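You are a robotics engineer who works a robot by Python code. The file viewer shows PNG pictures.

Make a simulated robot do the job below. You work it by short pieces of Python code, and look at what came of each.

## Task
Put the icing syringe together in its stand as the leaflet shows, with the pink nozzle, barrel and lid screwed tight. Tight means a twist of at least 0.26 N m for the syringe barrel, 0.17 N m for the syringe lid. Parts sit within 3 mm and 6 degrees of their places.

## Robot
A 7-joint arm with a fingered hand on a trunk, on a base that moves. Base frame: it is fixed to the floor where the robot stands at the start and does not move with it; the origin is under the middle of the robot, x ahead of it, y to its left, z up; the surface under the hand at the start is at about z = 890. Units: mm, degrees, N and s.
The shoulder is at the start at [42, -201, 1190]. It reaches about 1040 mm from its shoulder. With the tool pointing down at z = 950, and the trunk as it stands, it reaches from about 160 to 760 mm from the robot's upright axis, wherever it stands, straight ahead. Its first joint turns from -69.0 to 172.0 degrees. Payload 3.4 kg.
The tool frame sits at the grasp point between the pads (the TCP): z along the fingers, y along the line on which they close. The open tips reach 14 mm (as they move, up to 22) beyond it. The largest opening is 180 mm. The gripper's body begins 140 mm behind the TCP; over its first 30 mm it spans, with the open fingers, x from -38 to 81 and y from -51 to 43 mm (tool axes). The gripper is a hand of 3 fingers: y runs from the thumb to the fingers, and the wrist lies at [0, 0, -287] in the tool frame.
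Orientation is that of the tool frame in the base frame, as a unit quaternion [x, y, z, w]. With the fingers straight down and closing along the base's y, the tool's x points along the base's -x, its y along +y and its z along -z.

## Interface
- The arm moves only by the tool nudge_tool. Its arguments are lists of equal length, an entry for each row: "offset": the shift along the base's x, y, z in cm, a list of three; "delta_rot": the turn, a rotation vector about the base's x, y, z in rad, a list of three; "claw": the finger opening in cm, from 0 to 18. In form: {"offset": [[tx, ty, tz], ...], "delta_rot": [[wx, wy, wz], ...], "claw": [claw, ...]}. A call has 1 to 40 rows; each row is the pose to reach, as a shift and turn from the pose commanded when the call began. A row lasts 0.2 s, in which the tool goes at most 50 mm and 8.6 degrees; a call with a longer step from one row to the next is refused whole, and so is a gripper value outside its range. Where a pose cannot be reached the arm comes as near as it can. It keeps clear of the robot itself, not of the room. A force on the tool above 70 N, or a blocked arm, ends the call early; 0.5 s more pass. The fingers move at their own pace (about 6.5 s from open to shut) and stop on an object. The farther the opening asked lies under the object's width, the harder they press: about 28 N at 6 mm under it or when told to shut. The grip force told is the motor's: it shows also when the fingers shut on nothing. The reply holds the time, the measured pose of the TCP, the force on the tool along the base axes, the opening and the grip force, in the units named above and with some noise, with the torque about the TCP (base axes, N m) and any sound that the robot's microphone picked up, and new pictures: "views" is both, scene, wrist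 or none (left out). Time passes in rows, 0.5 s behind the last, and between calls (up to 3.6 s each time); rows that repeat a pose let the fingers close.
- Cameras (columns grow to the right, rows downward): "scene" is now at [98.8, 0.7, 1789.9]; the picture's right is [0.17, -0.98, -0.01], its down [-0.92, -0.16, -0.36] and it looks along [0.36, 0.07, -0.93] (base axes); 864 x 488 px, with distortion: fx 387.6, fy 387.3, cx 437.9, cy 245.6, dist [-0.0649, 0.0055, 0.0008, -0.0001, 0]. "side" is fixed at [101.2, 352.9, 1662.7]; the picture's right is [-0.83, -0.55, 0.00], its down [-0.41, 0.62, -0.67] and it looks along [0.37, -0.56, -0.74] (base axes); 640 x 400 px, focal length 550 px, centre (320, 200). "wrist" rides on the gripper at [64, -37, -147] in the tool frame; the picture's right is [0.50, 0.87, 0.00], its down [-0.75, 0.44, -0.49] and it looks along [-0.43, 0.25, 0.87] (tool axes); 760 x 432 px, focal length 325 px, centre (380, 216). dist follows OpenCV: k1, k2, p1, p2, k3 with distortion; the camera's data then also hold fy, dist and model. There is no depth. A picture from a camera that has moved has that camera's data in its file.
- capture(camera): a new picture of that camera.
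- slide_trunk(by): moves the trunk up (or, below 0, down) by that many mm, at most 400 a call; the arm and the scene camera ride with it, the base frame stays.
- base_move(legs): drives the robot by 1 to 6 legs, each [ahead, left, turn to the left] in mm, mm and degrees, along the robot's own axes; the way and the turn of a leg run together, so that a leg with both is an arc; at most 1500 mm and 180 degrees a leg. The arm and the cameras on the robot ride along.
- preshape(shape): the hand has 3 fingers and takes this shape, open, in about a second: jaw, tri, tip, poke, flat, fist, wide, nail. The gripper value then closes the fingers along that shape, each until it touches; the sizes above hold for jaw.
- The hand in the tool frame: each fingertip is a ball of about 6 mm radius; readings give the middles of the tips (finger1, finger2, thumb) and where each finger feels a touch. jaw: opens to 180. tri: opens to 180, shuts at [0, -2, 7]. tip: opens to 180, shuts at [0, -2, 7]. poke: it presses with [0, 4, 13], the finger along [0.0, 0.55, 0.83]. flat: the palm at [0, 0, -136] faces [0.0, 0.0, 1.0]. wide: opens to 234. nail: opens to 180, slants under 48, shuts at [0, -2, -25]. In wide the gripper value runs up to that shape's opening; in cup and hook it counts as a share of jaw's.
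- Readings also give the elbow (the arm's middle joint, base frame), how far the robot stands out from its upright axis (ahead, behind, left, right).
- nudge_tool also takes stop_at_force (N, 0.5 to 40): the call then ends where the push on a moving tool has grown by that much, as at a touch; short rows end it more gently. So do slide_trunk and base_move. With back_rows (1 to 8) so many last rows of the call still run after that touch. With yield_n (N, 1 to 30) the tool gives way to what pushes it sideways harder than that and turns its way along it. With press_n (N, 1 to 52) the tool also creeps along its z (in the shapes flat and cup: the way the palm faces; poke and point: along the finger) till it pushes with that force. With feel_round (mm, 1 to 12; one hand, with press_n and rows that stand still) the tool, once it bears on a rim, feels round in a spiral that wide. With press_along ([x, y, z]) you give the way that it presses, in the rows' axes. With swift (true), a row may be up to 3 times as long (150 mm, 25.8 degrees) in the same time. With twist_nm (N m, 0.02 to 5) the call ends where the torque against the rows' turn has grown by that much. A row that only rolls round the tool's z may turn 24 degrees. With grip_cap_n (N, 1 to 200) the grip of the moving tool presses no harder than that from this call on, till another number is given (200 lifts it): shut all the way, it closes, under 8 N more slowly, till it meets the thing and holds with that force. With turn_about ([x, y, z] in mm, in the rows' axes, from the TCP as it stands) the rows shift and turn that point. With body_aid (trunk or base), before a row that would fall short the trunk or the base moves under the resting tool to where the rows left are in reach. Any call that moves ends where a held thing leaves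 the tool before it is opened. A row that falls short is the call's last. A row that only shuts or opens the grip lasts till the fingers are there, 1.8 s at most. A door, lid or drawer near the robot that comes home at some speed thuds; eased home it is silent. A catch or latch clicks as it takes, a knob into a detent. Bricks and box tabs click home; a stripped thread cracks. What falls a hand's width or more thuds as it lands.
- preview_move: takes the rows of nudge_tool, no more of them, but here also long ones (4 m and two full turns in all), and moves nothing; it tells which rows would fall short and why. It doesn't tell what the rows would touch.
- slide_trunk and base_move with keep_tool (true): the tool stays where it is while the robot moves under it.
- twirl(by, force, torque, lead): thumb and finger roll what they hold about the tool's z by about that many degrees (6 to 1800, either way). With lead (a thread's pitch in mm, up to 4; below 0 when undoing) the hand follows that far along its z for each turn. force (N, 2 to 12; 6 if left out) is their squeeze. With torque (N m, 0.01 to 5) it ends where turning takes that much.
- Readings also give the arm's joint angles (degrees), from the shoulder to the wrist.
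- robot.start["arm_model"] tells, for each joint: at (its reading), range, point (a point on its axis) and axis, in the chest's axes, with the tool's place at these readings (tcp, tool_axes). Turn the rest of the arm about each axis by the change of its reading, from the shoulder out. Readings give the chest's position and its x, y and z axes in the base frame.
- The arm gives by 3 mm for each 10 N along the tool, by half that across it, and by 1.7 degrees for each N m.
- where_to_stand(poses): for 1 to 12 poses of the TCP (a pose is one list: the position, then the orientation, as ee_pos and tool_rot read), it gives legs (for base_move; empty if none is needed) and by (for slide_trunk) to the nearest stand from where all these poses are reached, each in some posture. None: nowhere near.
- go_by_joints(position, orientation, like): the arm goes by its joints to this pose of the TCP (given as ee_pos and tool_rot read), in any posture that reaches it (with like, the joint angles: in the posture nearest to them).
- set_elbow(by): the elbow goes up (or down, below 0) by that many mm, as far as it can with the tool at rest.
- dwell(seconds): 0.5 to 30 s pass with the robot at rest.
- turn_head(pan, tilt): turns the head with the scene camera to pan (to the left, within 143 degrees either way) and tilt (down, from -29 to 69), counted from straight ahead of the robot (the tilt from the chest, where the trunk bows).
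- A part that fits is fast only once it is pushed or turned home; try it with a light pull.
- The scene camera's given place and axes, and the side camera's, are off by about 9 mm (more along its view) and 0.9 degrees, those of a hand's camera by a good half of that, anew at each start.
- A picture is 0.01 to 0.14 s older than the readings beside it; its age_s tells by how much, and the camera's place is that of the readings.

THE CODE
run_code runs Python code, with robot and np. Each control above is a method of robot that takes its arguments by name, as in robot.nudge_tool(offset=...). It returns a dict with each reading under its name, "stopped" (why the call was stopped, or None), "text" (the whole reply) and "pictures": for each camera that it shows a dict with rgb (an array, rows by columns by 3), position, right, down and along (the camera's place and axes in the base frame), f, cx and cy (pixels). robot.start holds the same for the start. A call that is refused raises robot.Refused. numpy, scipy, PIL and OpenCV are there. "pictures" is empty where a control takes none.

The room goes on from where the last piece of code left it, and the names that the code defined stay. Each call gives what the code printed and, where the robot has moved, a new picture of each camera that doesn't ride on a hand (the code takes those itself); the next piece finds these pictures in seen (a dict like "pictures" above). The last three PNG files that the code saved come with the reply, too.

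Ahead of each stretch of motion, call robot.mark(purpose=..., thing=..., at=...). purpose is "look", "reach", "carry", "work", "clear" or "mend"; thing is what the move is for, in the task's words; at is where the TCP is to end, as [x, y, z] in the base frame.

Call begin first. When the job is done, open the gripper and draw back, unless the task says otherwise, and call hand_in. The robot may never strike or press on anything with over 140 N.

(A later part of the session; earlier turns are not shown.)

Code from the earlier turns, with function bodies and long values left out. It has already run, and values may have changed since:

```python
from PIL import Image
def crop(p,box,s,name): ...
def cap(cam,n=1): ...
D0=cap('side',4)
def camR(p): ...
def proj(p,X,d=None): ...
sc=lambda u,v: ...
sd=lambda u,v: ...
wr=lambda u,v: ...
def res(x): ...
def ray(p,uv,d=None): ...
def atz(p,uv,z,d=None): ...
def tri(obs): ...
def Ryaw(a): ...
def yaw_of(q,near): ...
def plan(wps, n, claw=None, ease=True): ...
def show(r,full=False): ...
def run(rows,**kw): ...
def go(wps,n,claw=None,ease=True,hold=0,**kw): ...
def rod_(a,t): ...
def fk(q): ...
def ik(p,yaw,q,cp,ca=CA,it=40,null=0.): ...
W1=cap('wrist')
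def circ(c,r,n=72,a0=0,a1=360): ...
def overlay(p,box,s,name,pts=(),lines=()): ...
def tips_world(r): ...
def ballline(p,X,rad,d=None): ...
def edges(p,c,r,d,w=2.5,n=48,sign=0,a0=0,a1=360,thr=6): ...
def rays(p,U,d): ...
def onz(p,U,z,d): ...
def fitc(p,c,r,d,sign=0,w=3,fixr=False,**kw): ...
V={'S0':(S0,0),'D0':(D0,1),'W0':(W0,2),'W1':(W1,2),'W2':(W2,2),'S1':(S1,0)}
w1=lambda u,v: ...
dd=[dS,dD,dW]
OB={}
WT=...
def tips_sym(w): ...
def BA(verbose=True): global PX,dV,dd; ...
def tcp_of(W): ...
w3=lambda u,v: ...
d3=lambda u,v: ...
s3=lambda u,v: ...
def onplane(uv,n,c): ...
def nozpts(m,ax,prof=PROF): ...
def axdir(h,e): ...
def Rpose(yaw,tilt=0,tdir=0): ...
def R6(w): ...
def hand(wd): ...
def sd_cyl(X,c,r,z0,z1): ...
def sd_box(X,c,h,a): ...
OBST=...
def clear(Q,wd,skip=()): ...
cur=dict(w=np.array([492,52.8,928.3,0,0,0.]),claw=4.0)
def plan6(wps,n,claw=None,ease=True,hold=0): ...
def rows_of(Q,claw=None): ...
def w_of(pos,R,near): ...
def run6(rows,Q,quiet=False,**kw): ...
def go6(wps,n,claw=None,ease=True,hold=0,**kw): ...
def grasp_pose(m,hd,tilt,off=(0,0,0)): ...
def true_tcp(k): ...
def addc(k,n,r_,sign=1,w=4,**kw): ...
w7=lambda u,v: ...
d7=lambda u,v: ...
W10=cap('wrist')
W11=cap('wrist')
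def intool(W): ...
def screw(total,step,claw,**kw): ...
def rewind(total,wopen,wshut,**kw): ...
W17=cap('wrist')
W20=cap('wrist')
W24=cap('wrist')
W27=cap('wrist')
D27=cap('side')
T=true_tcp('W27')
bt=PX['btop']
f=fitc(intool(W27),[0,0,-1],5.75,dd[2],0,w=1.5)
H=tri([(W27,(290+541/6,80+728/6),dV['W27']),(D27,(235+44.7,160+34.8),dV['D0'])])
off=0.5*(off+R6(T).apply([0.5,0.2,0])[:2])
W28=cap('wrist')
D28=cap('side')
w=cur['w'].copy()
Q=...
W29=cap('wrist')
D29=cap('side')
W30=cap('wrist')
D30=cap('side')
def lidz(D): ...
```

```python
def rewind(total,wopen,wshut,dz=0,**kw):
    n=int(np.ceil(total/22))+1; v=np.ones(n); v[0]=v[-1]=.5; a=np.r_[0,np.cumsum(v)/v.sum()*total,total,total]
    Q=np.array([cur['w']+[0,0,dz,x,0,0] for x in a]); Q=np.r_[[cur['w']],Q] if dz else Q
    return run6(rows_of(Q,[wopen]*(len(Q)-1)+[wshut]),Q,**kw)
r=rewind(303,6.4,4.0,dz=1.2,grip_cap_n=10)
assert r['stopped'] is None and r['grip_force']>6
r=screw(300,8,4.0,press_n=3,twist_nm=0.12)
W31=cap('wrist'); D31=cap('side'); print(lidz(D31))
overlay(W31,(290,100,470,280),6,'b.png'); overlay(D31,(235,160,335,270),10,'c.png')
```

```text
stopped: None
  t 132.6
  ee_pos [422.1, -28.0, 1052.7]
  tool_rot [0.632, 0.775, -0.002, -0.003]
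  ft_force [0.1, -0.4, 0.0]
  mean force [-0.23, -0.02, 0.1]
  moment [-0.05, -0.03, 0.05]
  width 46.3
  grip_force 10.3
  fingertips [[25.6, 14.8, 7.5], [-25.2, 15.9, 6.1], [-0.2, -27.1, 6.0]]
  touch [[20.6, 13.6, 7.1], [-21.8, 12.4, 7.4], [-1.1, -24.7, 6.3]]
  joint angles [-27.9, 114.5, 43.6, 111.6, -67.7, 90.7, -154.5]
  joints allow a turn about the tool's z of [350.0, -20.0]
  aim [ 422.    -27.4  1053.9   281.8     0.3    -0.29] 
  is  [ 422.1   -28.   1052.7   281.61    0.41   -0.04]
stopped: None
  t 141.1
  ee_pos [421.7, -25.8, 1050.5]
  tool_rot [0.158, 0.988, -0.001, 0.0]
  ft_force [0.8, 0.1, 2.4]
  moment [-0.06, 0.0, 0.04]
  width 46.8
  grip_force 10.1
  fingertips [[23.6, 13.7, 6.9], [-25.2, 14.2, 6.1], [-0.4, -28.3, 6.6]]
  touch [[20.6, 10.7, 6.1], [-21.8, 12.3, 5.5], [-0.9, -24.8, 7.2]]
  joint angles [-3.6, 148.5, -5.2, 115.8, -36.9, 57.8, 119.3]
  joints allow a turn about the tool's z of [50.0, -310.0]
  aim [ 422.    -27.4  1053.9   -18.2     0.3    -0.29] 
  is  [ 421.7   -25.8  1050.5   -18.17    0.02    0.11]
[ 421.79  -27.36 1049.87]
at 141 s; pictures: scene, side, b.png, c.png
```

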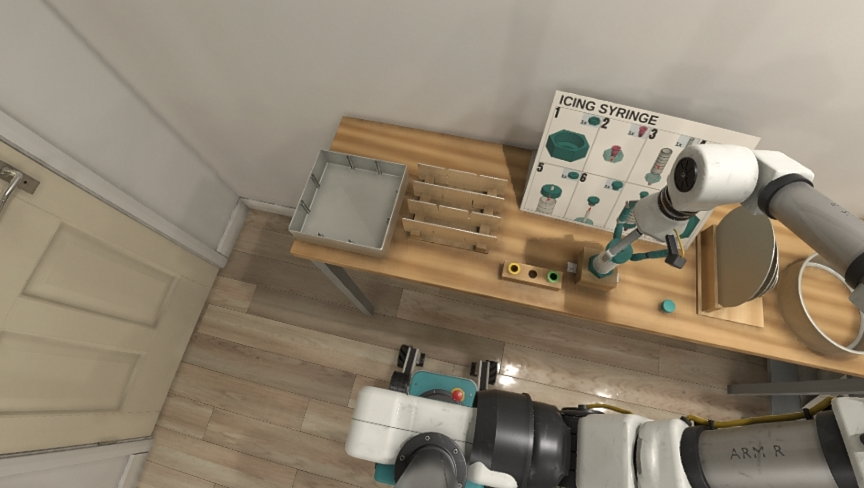

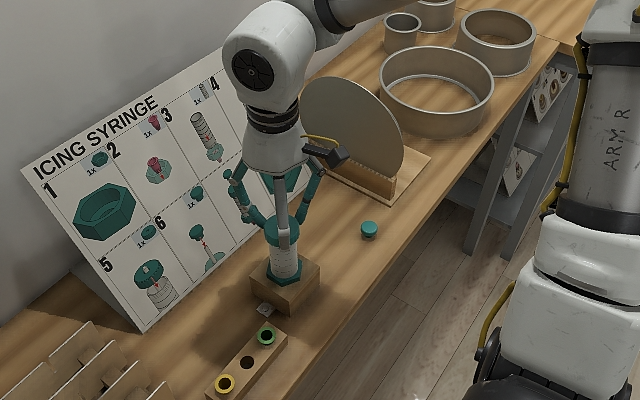

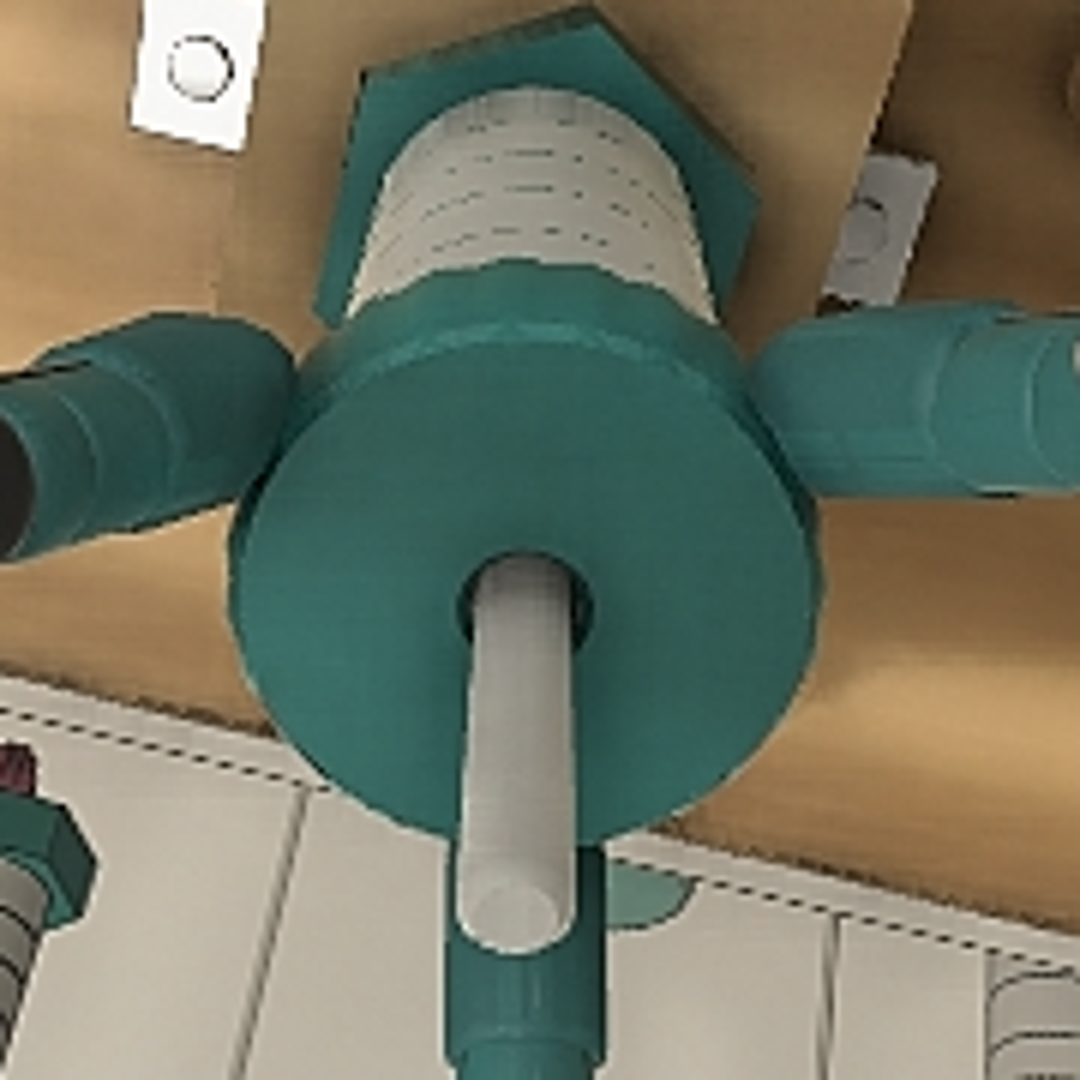

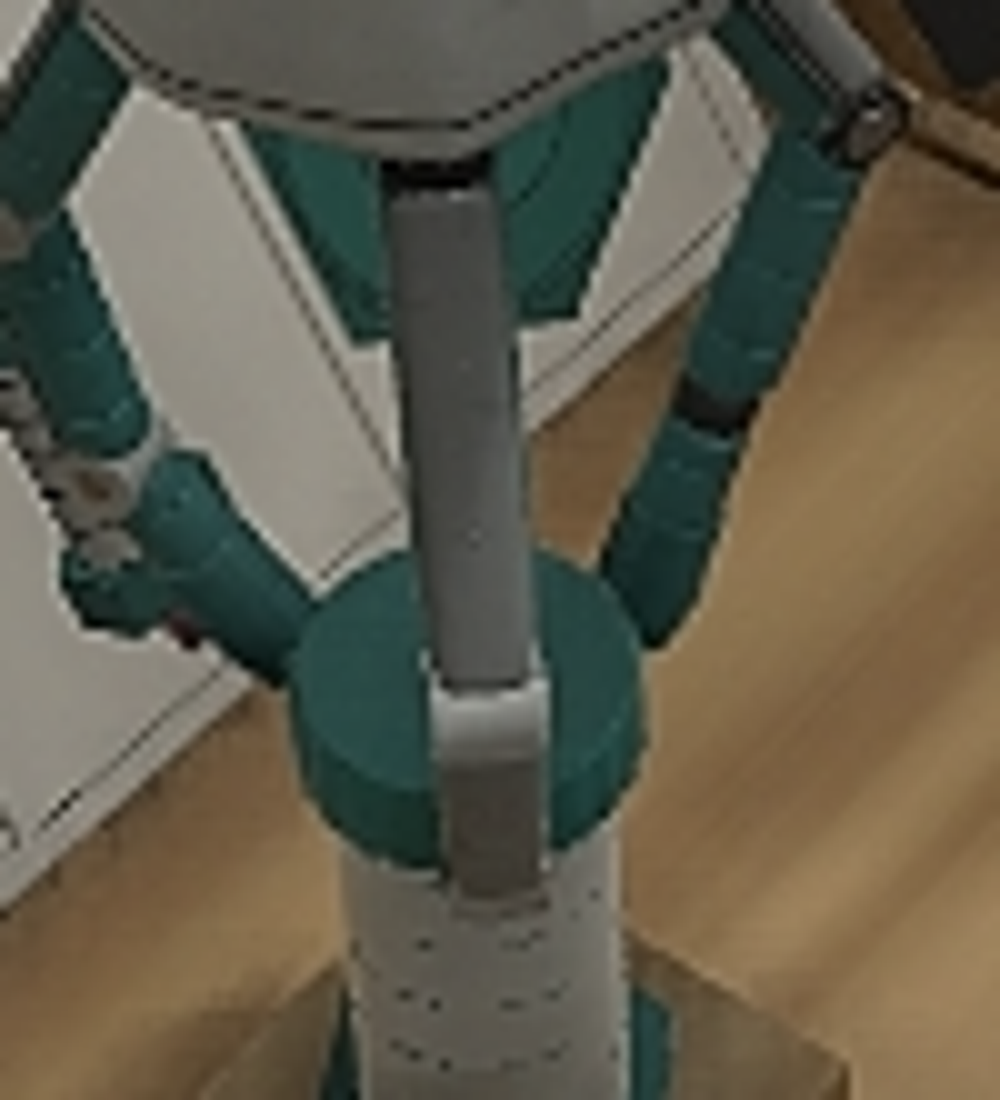

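```python
r=rewind(250,6.4,4.0,dz=1.0,grip_cap_n=12)
assert r['stopped'] is None and r['grip_force']>6
r=screw(230,6,4.0,press_n=2.5,twist_nm=0.13)
W32=cap('wrist'); D32=cap('side'); print(lidz(D32))
overlay(W32,(290,100,470,280),6,'b.png'); overlay(D32,(235,160,335,290),8,'c.png')
```

```text
stopped: None
  t 146.4
  ee_pos [419.6, -26.8, 1049.7]
  tool_rot [0.899, 0.437, 0.002, 0.003]
  ft_force [1.3, -0.1, 0.4]
  mean force [0.19, -0.19, 0.11]
  moment [-0.02, -0.03, 0.02]
  width 48.1
  grip_force 12.3
  fingertips [[24.7, 13.8, 6.0], [-25.2, 14.2, 6.1], [0.3, -28.0, 6.2]]
  touch [[22.1, 11.9, 5.7], [-21.7, 12.3, 5.7], [0.4, -24.8, 5.4]]
  joint angles [-23.2, 116.1, 37.4, 112.8, -66.8, 87.5, -105.3]
  joints allow a turn about the tool's z of [300.0, -70.0]
  aim [ 421.7   -25.8  1051.5   231.83    0.02    0.11] 
  is  [ 419.6   -26.8  1049.7   231.85   -0.36    0.21]
stopped: stopped in row 20: the torque grew by the amount asked; the commanded pose is now the measured one
  t 150.8
  ee_pos [421.0, -26.2, 1049.6]
  tool_rot [0.902, -0.432, -0.003, 0.004]
  ft_force [1.0, -0.5, 1.9]
  moment [-0.02, -0.03, 0.09]
  width 47.8
  grip_force 11.9
  fingertips [[23.8, 14.3, 5.5], [-24.9, 13.3, 6.5], [0.3, -28.0, 6.2]]
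  touch [[20.7, 11.6, 6.1], [-22.6, 12.1, 6.2], [-0.7, -24.6, 6.1]]
  joint angles [-13.7, 123.6, 22.2, 112.7, -60.4, 79.4, -6.9]
  joints allow a turn about the tool's z of [190.0, -170.0]
  stopped in row 20 the torque grew by the amount asked; the commanded pose is now the measured one
  aim [ 421.7   -25.8  1051.5     1.83    0.02    0.11] 
  is  [ 421.    -26.2  1049.6   128.82    0.51    0.26]
[ 421.61  -27.51 1048.94]
at 151 s; pictures: scene, side, b.png, c.png
```

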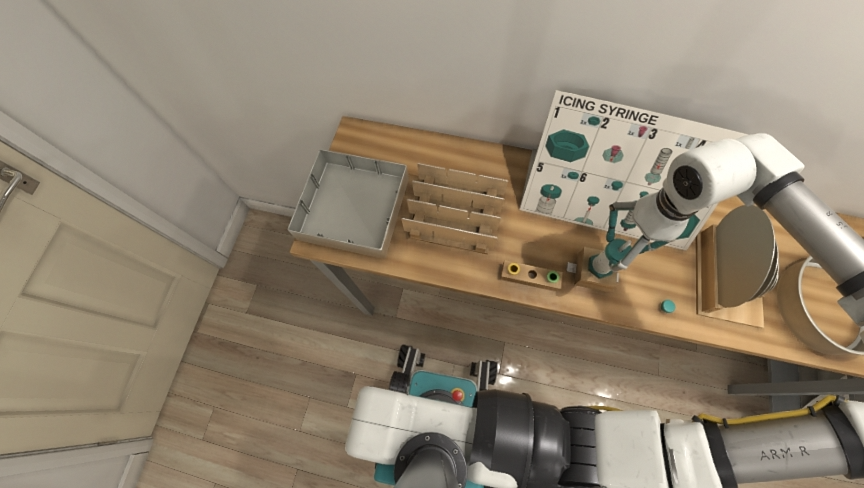

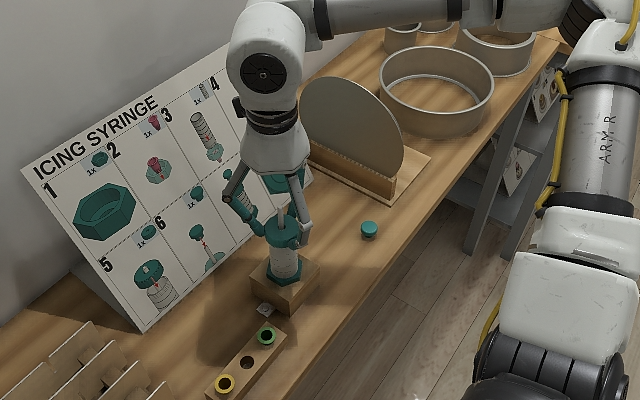

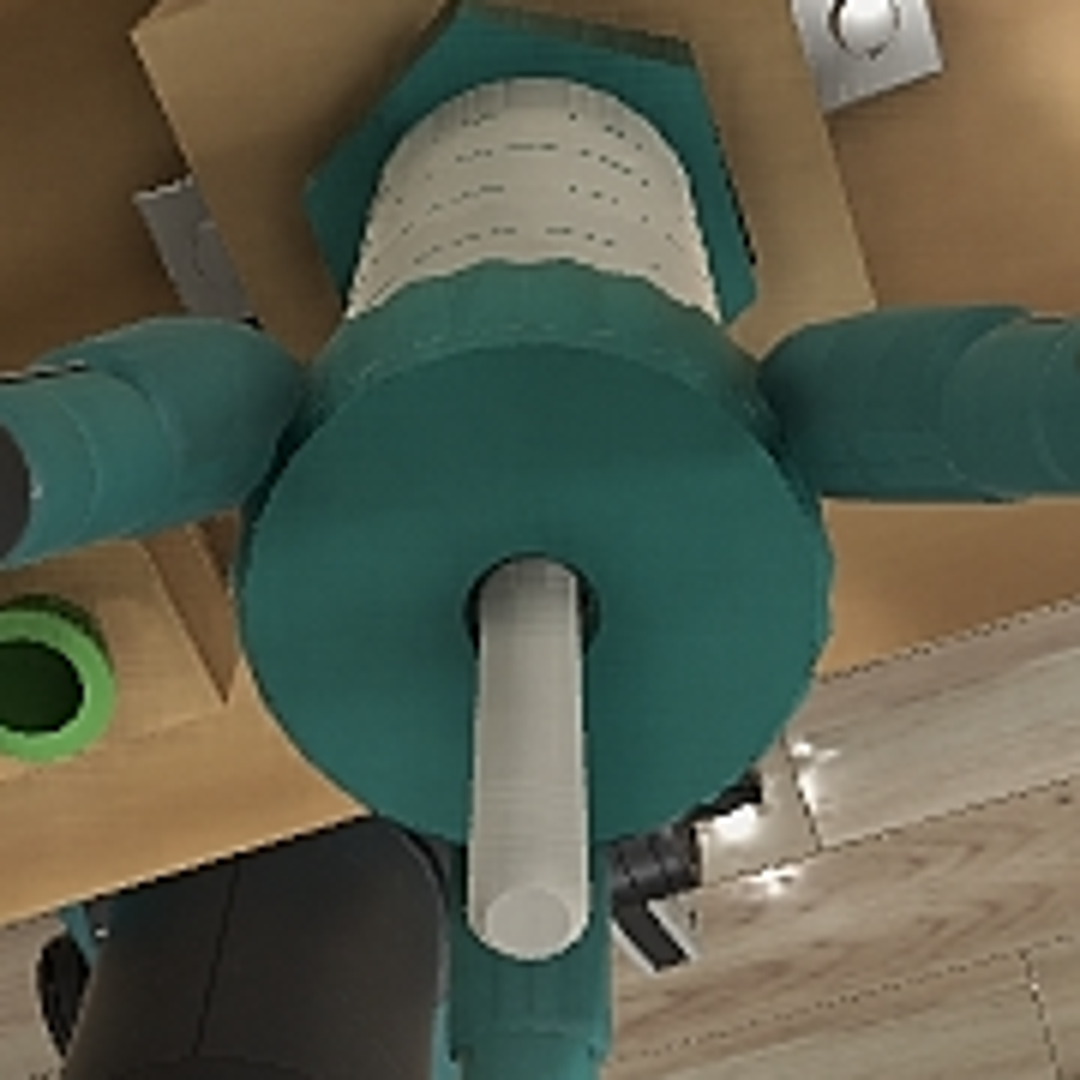

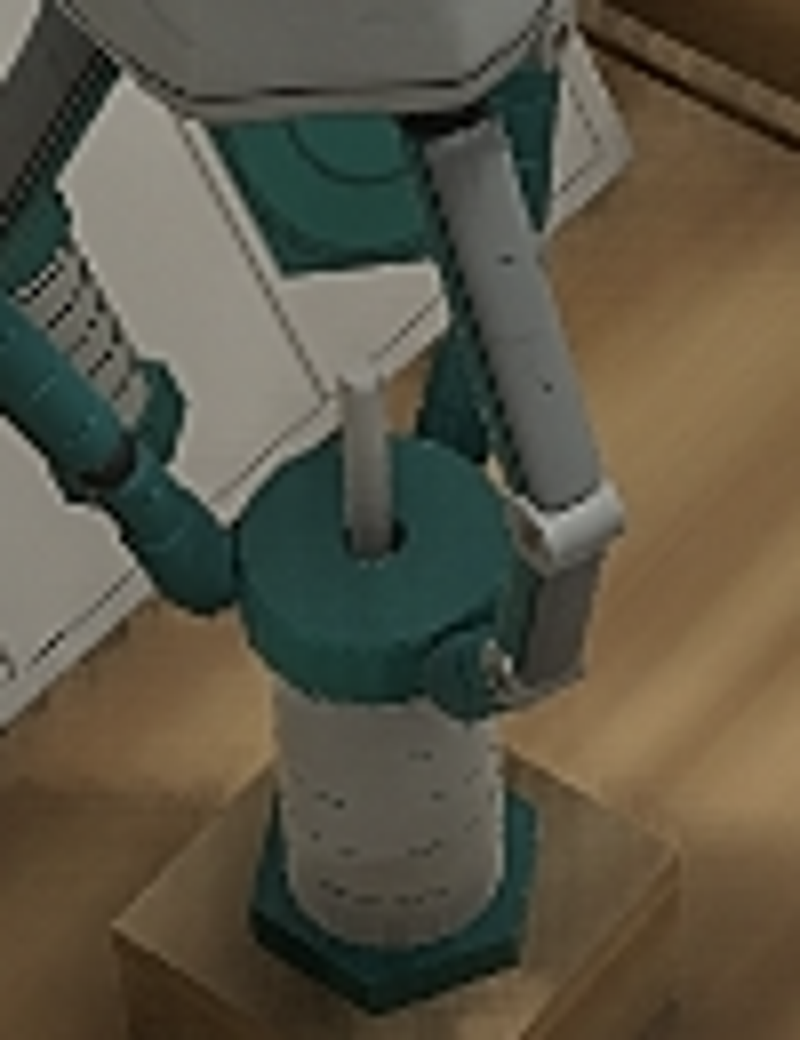

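```python
r=screw(45,1.5,4.0,twist_nm=0.14,grip_cap_n=15)
```

```text
stopped: stopped in row 5: the torque grew by the amount asked; the commanded pose is now the measured one
  t 152.5
  ee_pos [420.6, -25.8, 1049.7]
  tool_rot [0.884, -0.468, -0.002, 0.004]
  ft_force [0.9, 0.5, 0.4]
  moment [0.02, -0.03, 0.23]
  width 47.6
  grip_force 15.3
  fingertips [[25.1, 13.2, 5.8], [-24.6, 14.4, 5.9], [0.3, -28.0, 6.2]]
  touch [[21.6, 12.3, 5.9], [-20.1, 12.6, 6.5], [-0.1, -24.4, 6.2]]
  joint angles [-13.3, 124.1, 21.4, 112.8, -59.9, 78.9, -2.7]
  joints allow a turn about the tool's z of [190.0, -170.0]
  stopped in row 5 the torque grew by the amount asked; the commanded pose is now the measured one
  aim [ 421.    -26.2  1049.6    83.82    0.51    0.26] 
  is  [ 420.6   -25.8  1049.7   124.21    0.42    0.3 ]
at 152 s; pictures: scene, side
```

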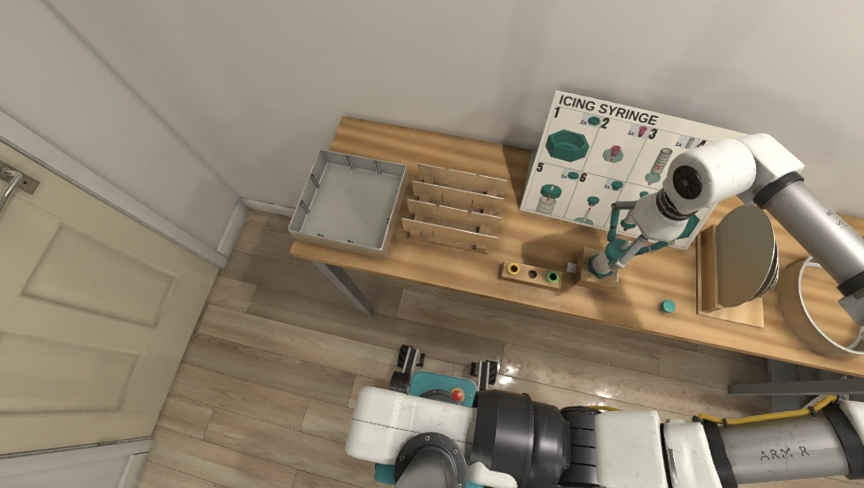

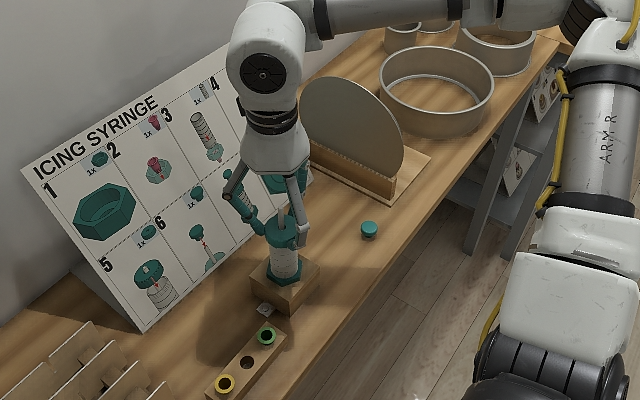

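```python
Q=np.array([cur['w']+[0,0,0,-a,0,0] for a in (1.2,1.2)])
r=run6(rows_of(Q,4.0),Q)
kn=PX['knob']; print(kn)
for k,p in [('W10',W10),('W11',W11),('W27',W27),('W1',W1),('W20',W20),('D0',D0),('W24',W24)]:
    f=fitc(p,kn-[0,0,2],15,dV[k],0,w=3); print(k,f[0],round(f[1],2),round(f[3],2))
L=[circ(kn,13),circ(kn-[0,0,2],15),circ(kn-[0,0,8],15),circ([kn[0],kn[1],891],8)]
Image.fromarray(np.hstack([overlay(D0,(352,212,386,246),20,None,lines=[proj(D0,X,dV['D0']) for X in L]),overlay(W11,(278,220,346,288),10,None,lines=[proj(W11,X,dV['W11']) for X in L])])).save('a.png')
overlay(W17,(715,35,760,90),14,'b.png',lines=[proj(W17,X,dV['W17']) for X in L])
```

```text
stopped: None
  t 153.0
  ee_pos [420.7, -26.0, 1049.7]
  tool_rot [0.88, -0.475, -0.002, 0.003]
  ft_force [0.1, -0.6, 1.2]
  moment [0.01, 0.01, 0.26]
  width 47.6
  grip_force 15.1
  fingertips [[25.1, 13.2, 5.8], [-24.6, 14.4, 5.9], [0.3, -28.0, 6.2]]
  touch [[21.8, 12.6, 5.6], [-21.2, 13.6, 6.5], [0.1, -24.2, 6.5]]
  joint angles [-13.2, 124.1, 21.2, 112.7, -59.9, 78.8, -1.7]
  joints allow a turn about the tool's z of [190.0, -170.0]
  aim [ 420.6   -25.8  1049.7   123.01    0.42    0.3 ] 
  is  [ 420.7   -26.   1049.7   123.28    0.36    0.19]
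[ 367.02 -201.15  909.81]
W10 [ 365.22 -201.23  907.81] 14.95 0.18
W11 [ 364.38 -201.18  907.81] 15.0 0.18
W27 [ 366.93 -203.3   907.81] 14.34 0.39
W1 [ 367.58 -202.16  907.81] 14.7 0.22
W20 [ 366.09 -201.63  907.81] 14.65 0.16
D0 [ 369.07 -203.65  907.81] 14.2 0.32
W24 [ 366.6  -200.83  907.81] 16.3 0.2
at 153 s; pictures: scene, side, a.png, b.png
```

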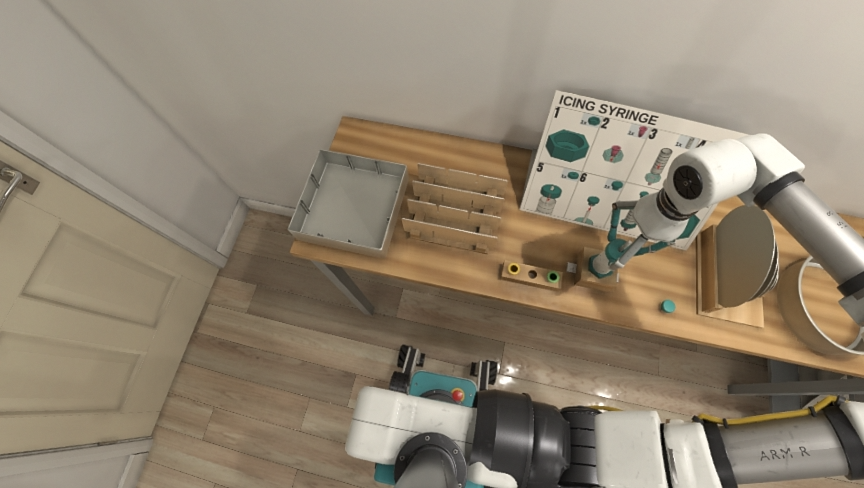

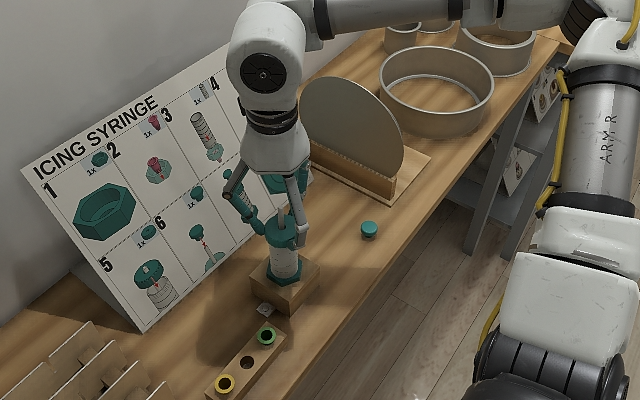

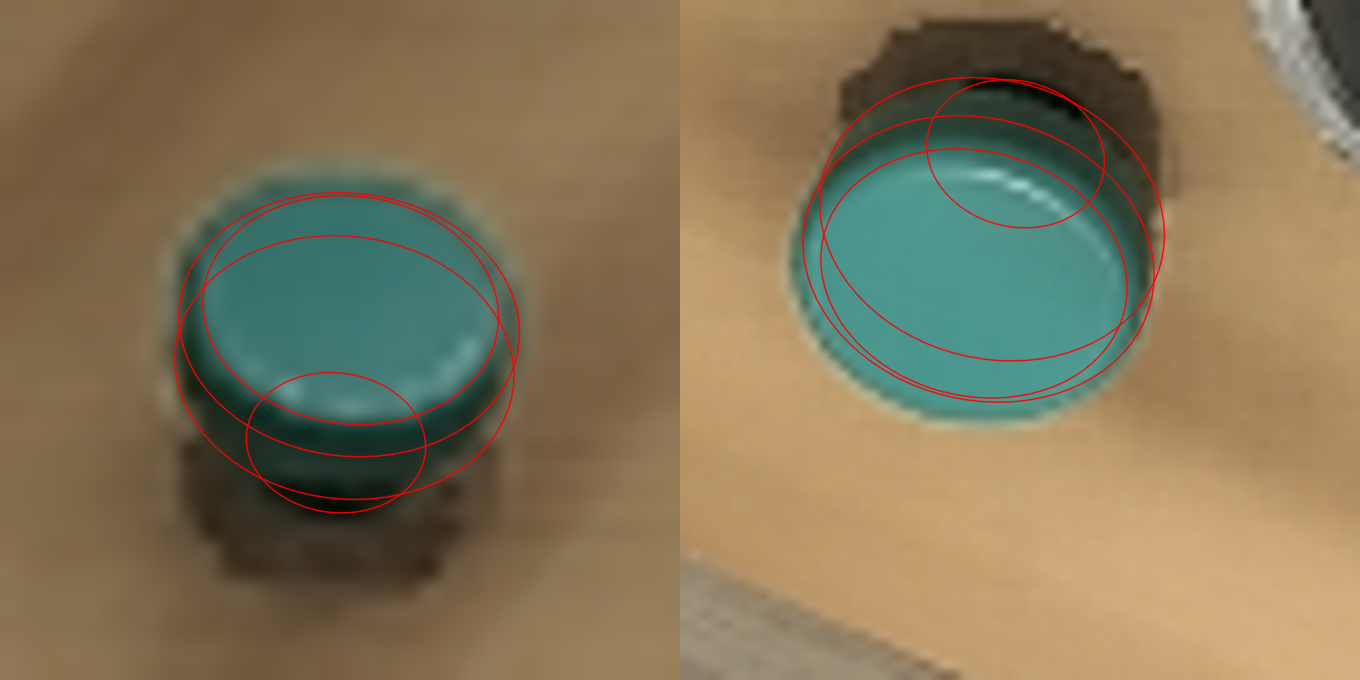

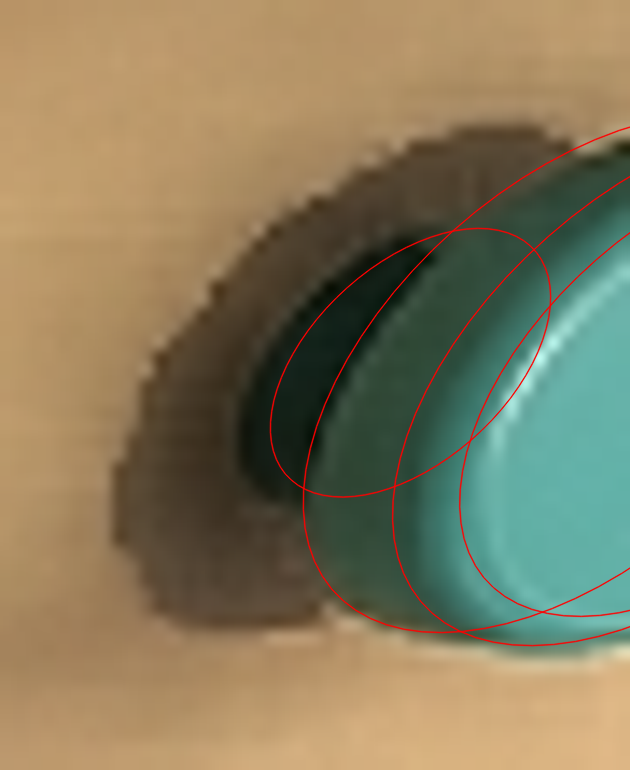

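```python
OBST['lid']=lambda X:sd_cyl(X,PX['btop'],25.5,1033,1049.5)
OBST['dbase']=lambda X:sd_box(X,[470,-360,910],[110,82,40],0)
cur['w'][4:]=[.3,.2]
print(clear(np.array([367,-201.3,914,172,0,0.]),58))
rows,Q=plan6([[420,-31,1110,124,0,0],[402,-85,1122,134,0,0],[374,-180,1050,160,0,0],[367,-201.3,952,172,0,0]],21,6,hold=1)
Q=np.r_[[cur['w']],Q]; cw=[6.6]*12+[5.8]*(len(Q)-12); rows=rows_of(Q,cw)
cl=clear(Q,np.array(cw)*10); print(cl); pv=robot.preview_move(**rows)['text']; print(pv)
assert 'every row' in pv and min(v[0] for v in cl.values())>4
robot.mark(purpose='reach',thing='knob',at=[367,-201,914])
r=run6(rows,Q)
W33=cap('wrist'); D33=cap('side'); V['W33']=(W33,2)
kn=np.array([367,-201.3,912]); L=[circ(kn,12.5),circ(kn-[0,0,2.5],15),circ(kn-[0,0,9],14.5)]
overlay(W33,(0,0,760,432),1.6,'a.png'); overlay(W33,(340,125,420,205),12,'b.png',lines=[proj(W33,X,dd[2]) for X in L]); overlay(D33,(235,180,335,310),8,'c.png'); print(tcp_of(W33),lidz(D33))
```

```text
{'knob': (12.9, 'th0', 0)}
{'rod': (20.1, 'th0', 6), 'barrel': (10.2, 'f10', 0), 'lid': (5.6, 'f10', 0)}
every row is in reach
fingertips at the last pose, as now bent (base frame): [[390.0, -218.0, 945.0], [342.0, -213.0, 945.0], [372.0, -174.0, 945.0]]
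stopped: None
  t 158.7
  ee_pos [366.1, -201.5, 950.9]
  tool_rot [0.997, -0.074, -0.001, 0.003]
  ft_force [-0.5, 0.0, 0.0]
  moment [0.0, 0.03, 0.04]
  width 57.1
  grip_force 0.0
  fingertips [[30.5, 17.1, 7.1], [-31.2, 18.8, 6.6], [-0.3, -35.6, 8.6]]
  joint angles [37.8, 103.7, -34.8, 110.2, -80.1, 85.7, -69.3]
  joints allow a turn about the tool's z of [270.0, -100.0]
  aim [ 367.  -201.3  952.   172.     0.     0. ] 
  is  [ 366.1  -201.5   950.9   171.51    0.14    0.33]
[ 366.31 -201.64  950.32] [ 422.25  -26.97 1049.72]
at 159 s; pictures: scene, side, a.png, b.png, c.png
```

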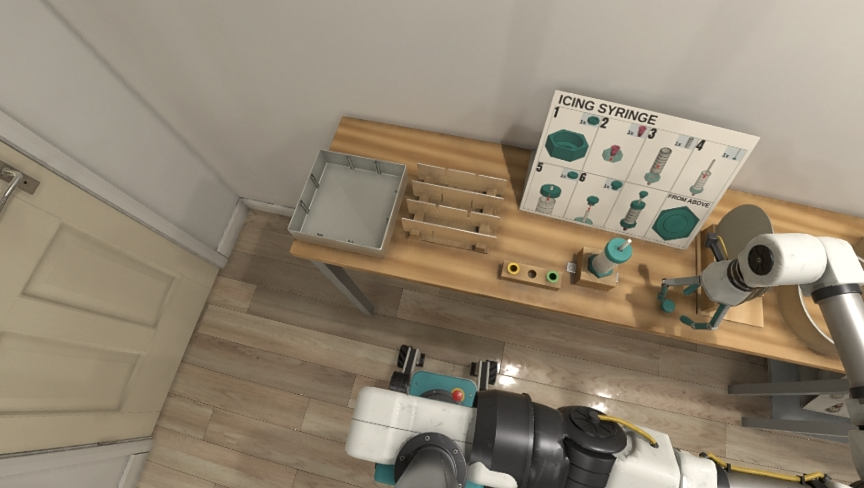

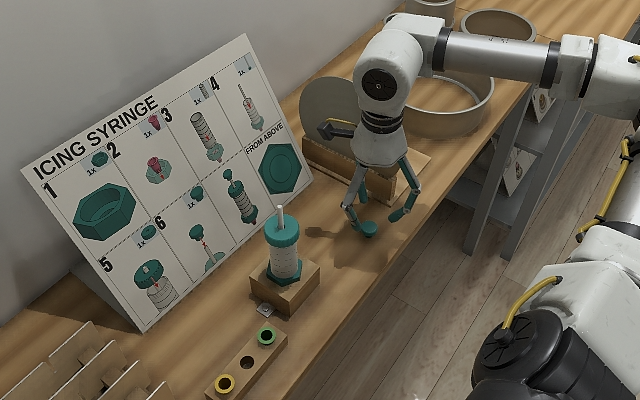

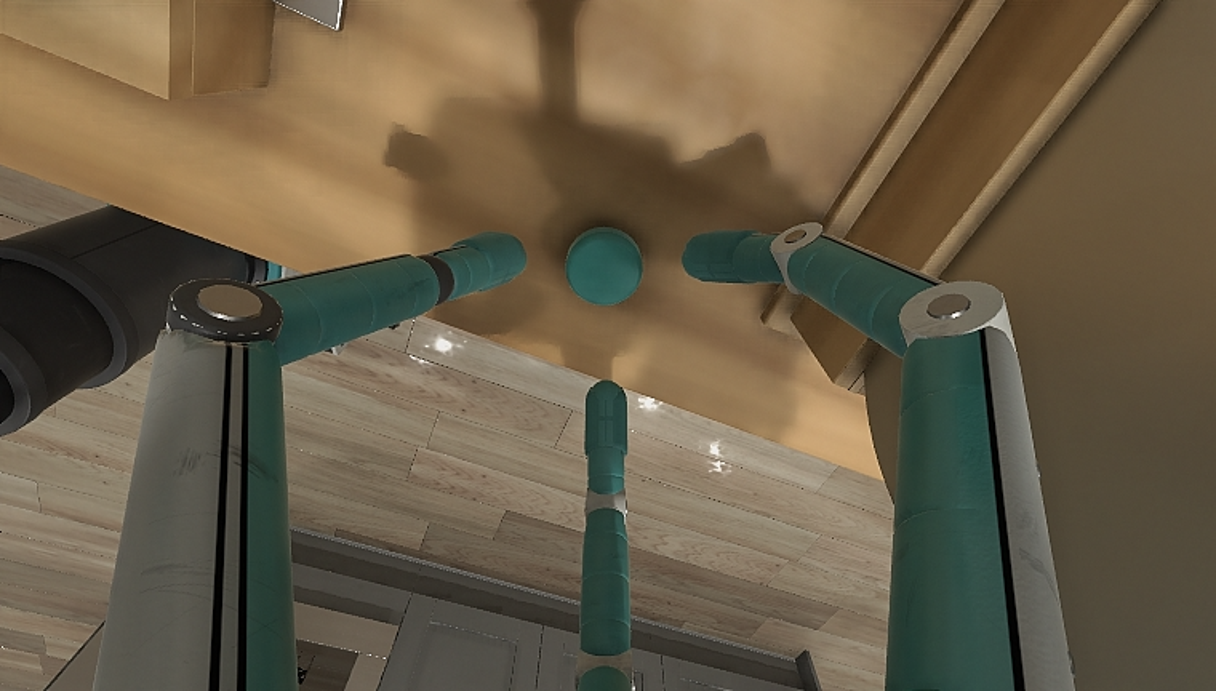

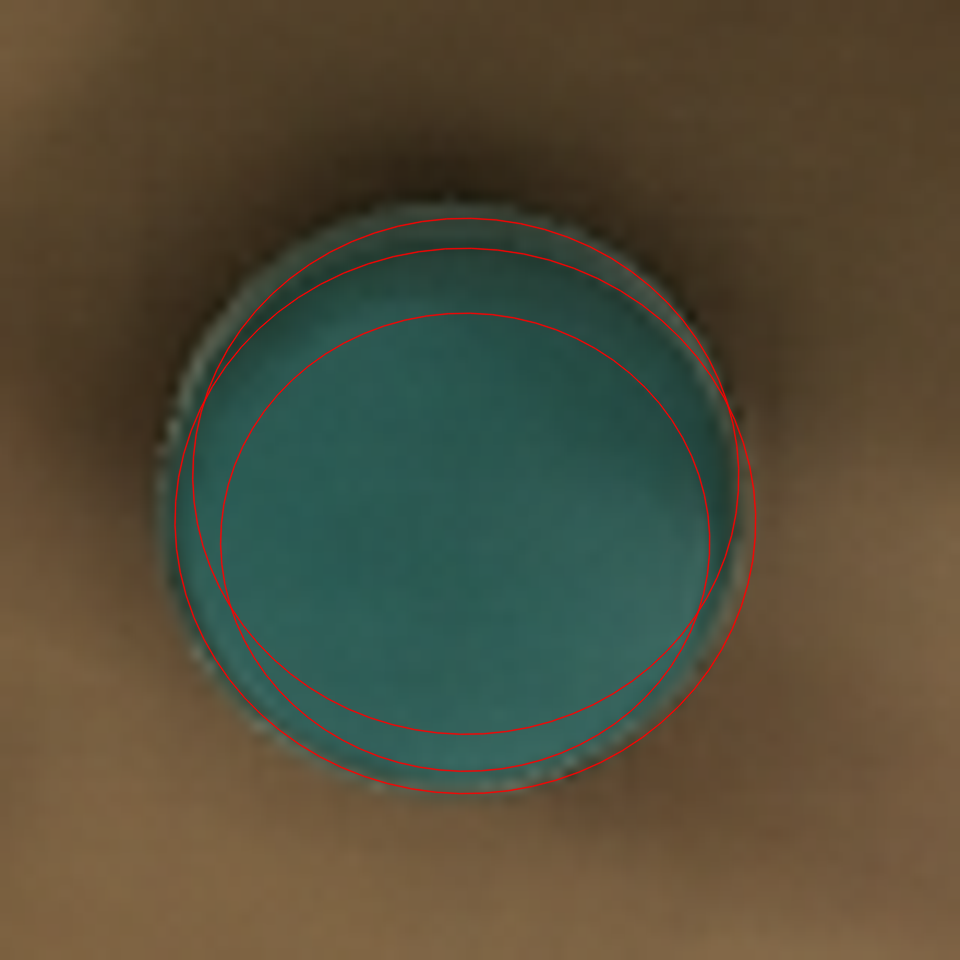

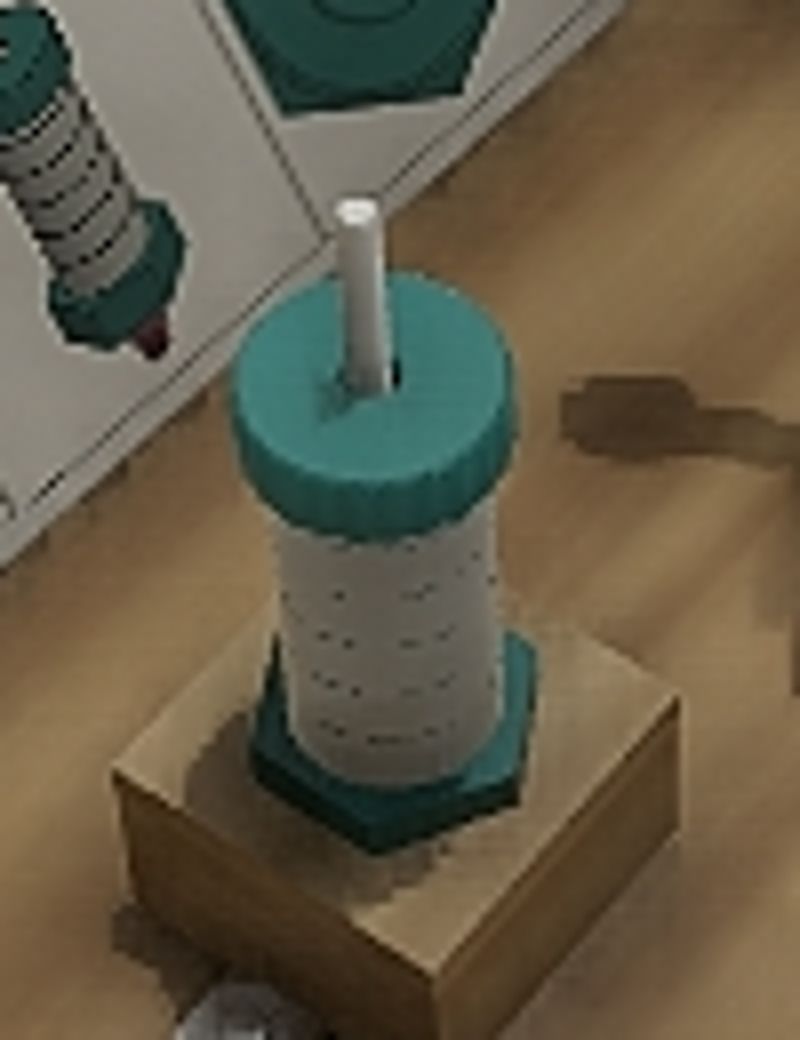

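```python
cur['w']=np.array([366.5,-201.5,951,171.6,.14,.3])
r=go6([[367,-200.7,913.8,172,0,0]],8,5.2,hold=2)
W34=cap('wrist'); print(tcp_of(W34)); zt=(r['ee_pos'][2]+tcp_of(W34)[2])/2-912
f=fitc(intool(W34),[0,0,zt+2.5],15,dd[2],0,w=6,a0=50,a1=250); print(f[:2])
L=[circ([0,0,zt],12.5),circ([0,0,zt+2.5],15),circ([0,0,zt+9],14.5)]
overlay(W34,(300,120,460,280),6,'b.png',lines=[proj(WT,X,dd[2]) for X in L])
```

```text
stopped: None
  t 161.0
  ee_pos [368.3, -200.9, 912.9]
  tool_rot [0.998, -0.07, 0.001, -0.002]
  ft_force [0.7, 0.6, 0.7]
  mean force [0.09, -0.26, -0.38]
  moment [-0.02, 0.03, 0.01]
  width 52.5
  grip_force 0.2
  fingertips [[28.5, 15.9, 7.1], [-28.7, 15.7, 6.7], [0.2, -33.0, 6.8]]
  joint angles [36.4, 103.0, -39.0, 110.4, -81.9, 80.3, -69.7]
  joints allow a turn about the tool's z of [280.0, -100.0]
  aim [ 367.  -200.7  913.8  172.     0.     0. ] 
  is  [ 368.3  -200.9   912.9   171.98   -0.13   -0.22]
[ 367.98 -201.25  913.56]
(array([-1.1 , -0.15,  3.73]), np.float64(14.859208075475665))
at 161 s; pictures: scene, side, b.png
```

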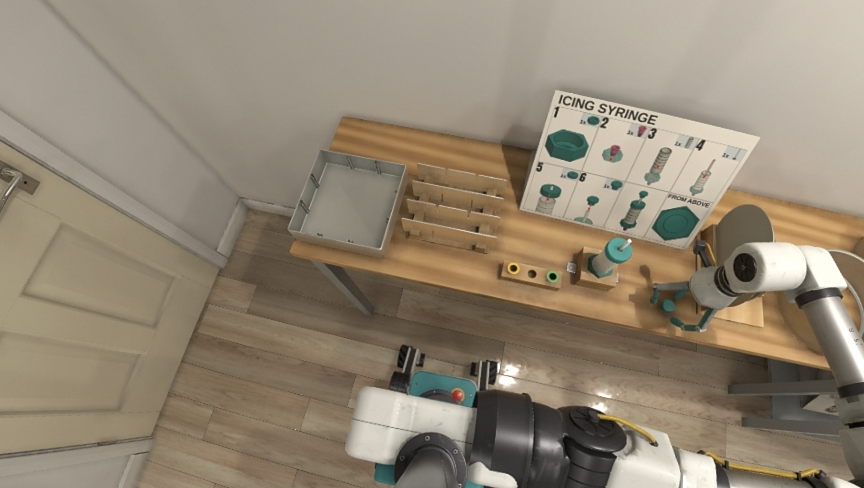

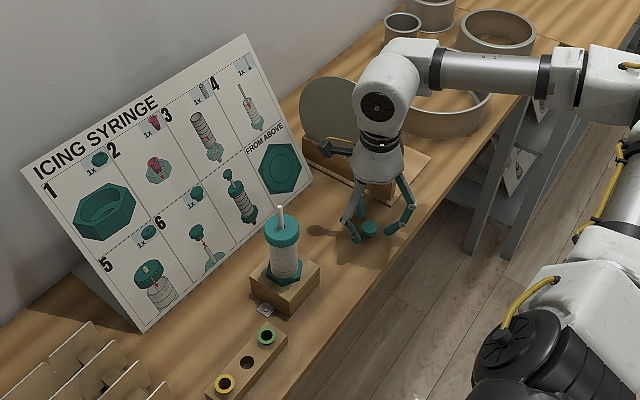

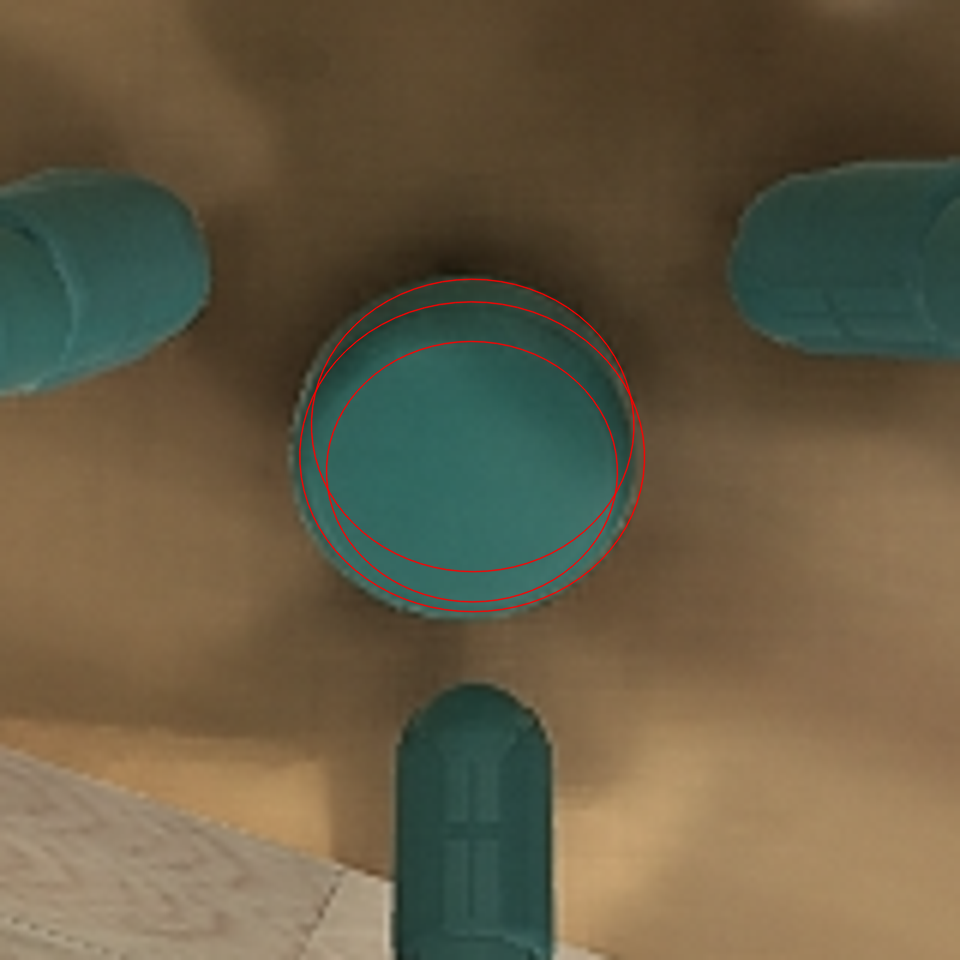

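```python
Q=np.array([cur['w']]*2)
r=run6(rows_of(Q,2.0),Q,grip_cap_n=7)
assert r['grip_force']>4 and 24<r['width']<34
del OBST['knob']
rt=atz(D33,(235+357/8,180+211/8),1093.5,dV['D0']); print('rod top',rt)
cur['w'][:3]=[367.7,-200.9,913.4]
rows,Q=plan6([[369,-196,980,172,0,0],[385,-150,1090,168,0,0],[408,-75,1138,163,0,0],[422.5,-27,1125,160,0,0]],20,2.0,hold=2)
print(np.array([min(OBST[n](circ(q[:3]-[0,0,23],9)).min() for n in ('rod','lid')) for q in Q]).round()); cl=clear(Q,30); print(cl); pv=robot.preview_move(**rows)['text']; print(pv)
assert 'every row' in pv and min(v[0] for v in cl.values())>7
robot.mark(purpose='carry',thing='knob',at=[422,-27,1106])
r=run6(rows,Q)
W35=cap('wrist'); D35=cap('side'); S35=cap('scene'); V['W35']=(W35,2)
overlay(W35,(0,0,760,432),1.6,'a.png'); overlay(W35,(305,85,455,245),7,'b.png',lines=[proj(WT,X,dd[2]) for X in L]); overlay(D35,(245,170,315,250),13,'c.png')
```

```text
stopped: None
  t 162.4
  ee_pos [368.4, -200.8, 913.0]
  tool_rot [0.998, -0.07, 0.001, -0.002]
  ft_force [0.5, 0.9, 0.1]
  mean force [0.08, 0.18, 0.07]
  moment [0.0, -0.03, 0.0]
  width 27.0
  grip_force 5.6
  fingertips [[16.3, 9.3, 6.9], [-17.3, 9.5, 6.8], [-0.1, -18.7, 6.7]]
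  touch [[12.0, 8.1, 7.1], [-12.8, 7.6, 6.8], [0.5, -13.9, 7.0]]
  joint angles [36.4, 103.0, -38.9, 110.4, -81.9, 80.3, -69.7]
  joints allow a turn about the tool's z of [280.0, -100.0]
  aim [ 367.  -200.7  913.8  172.     0.     0. ] 
  is  [ 368.4  -200.8   913.    171.98   -0.13   -0.22]
rod top [ 422.92  -27.54 1093.5 ]
[175. 173. 170. 167. 163. 151. 139. 127. 116. 106.  96.  87.  79.  69.  53.  37.  23.  15.  11.  10.  10.  10.]
{'rod': (23.5, 'f20', 21)}
every row is in reach
fingertips at the last pose, as now bent (base frame): [[435.0, -41.0, 1118.0], [403.0, -31.0, 1118.0], [429.0, -10.0, 1118.0]]
stopped: None
  t 167.0
  ee_pos [423.0, -27.2, 1125.3]
  tool_rot [0.985, -0.173, 0.0, -0.001]
  ft_force [-0.1, -0.3, 0.5]
  mean force [-0.23, 0.39, -0.11]
  moment [0.03, -0.03, 0.02]
  width 26.3
  grip_force 6.9
  fingertips [[16.3, 9.3, 6.9], [-16.2, 10.9, 6.9], [-0.1, -18.7, 6.7]]
  touch [[11.7, 8.5, 6.8], [-12.8, 8.6, 7.8], [1.0, -14.6, 6.3]]
  joint angles [-6.6, 128.2, 21.2, 107.2, -52.5, 85.2, -43.2]
  joints allow a turn about the tool's z of [230.0, -130.0]
  aim [ 422.5  -27.  1125.   160.     0.     0. ] 
  is  [ 423.    -27.2  1125.3   160.08   -0.02   -0.11]
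at 167 s; pictures: scene, side, a.png, b.png, c.png
```

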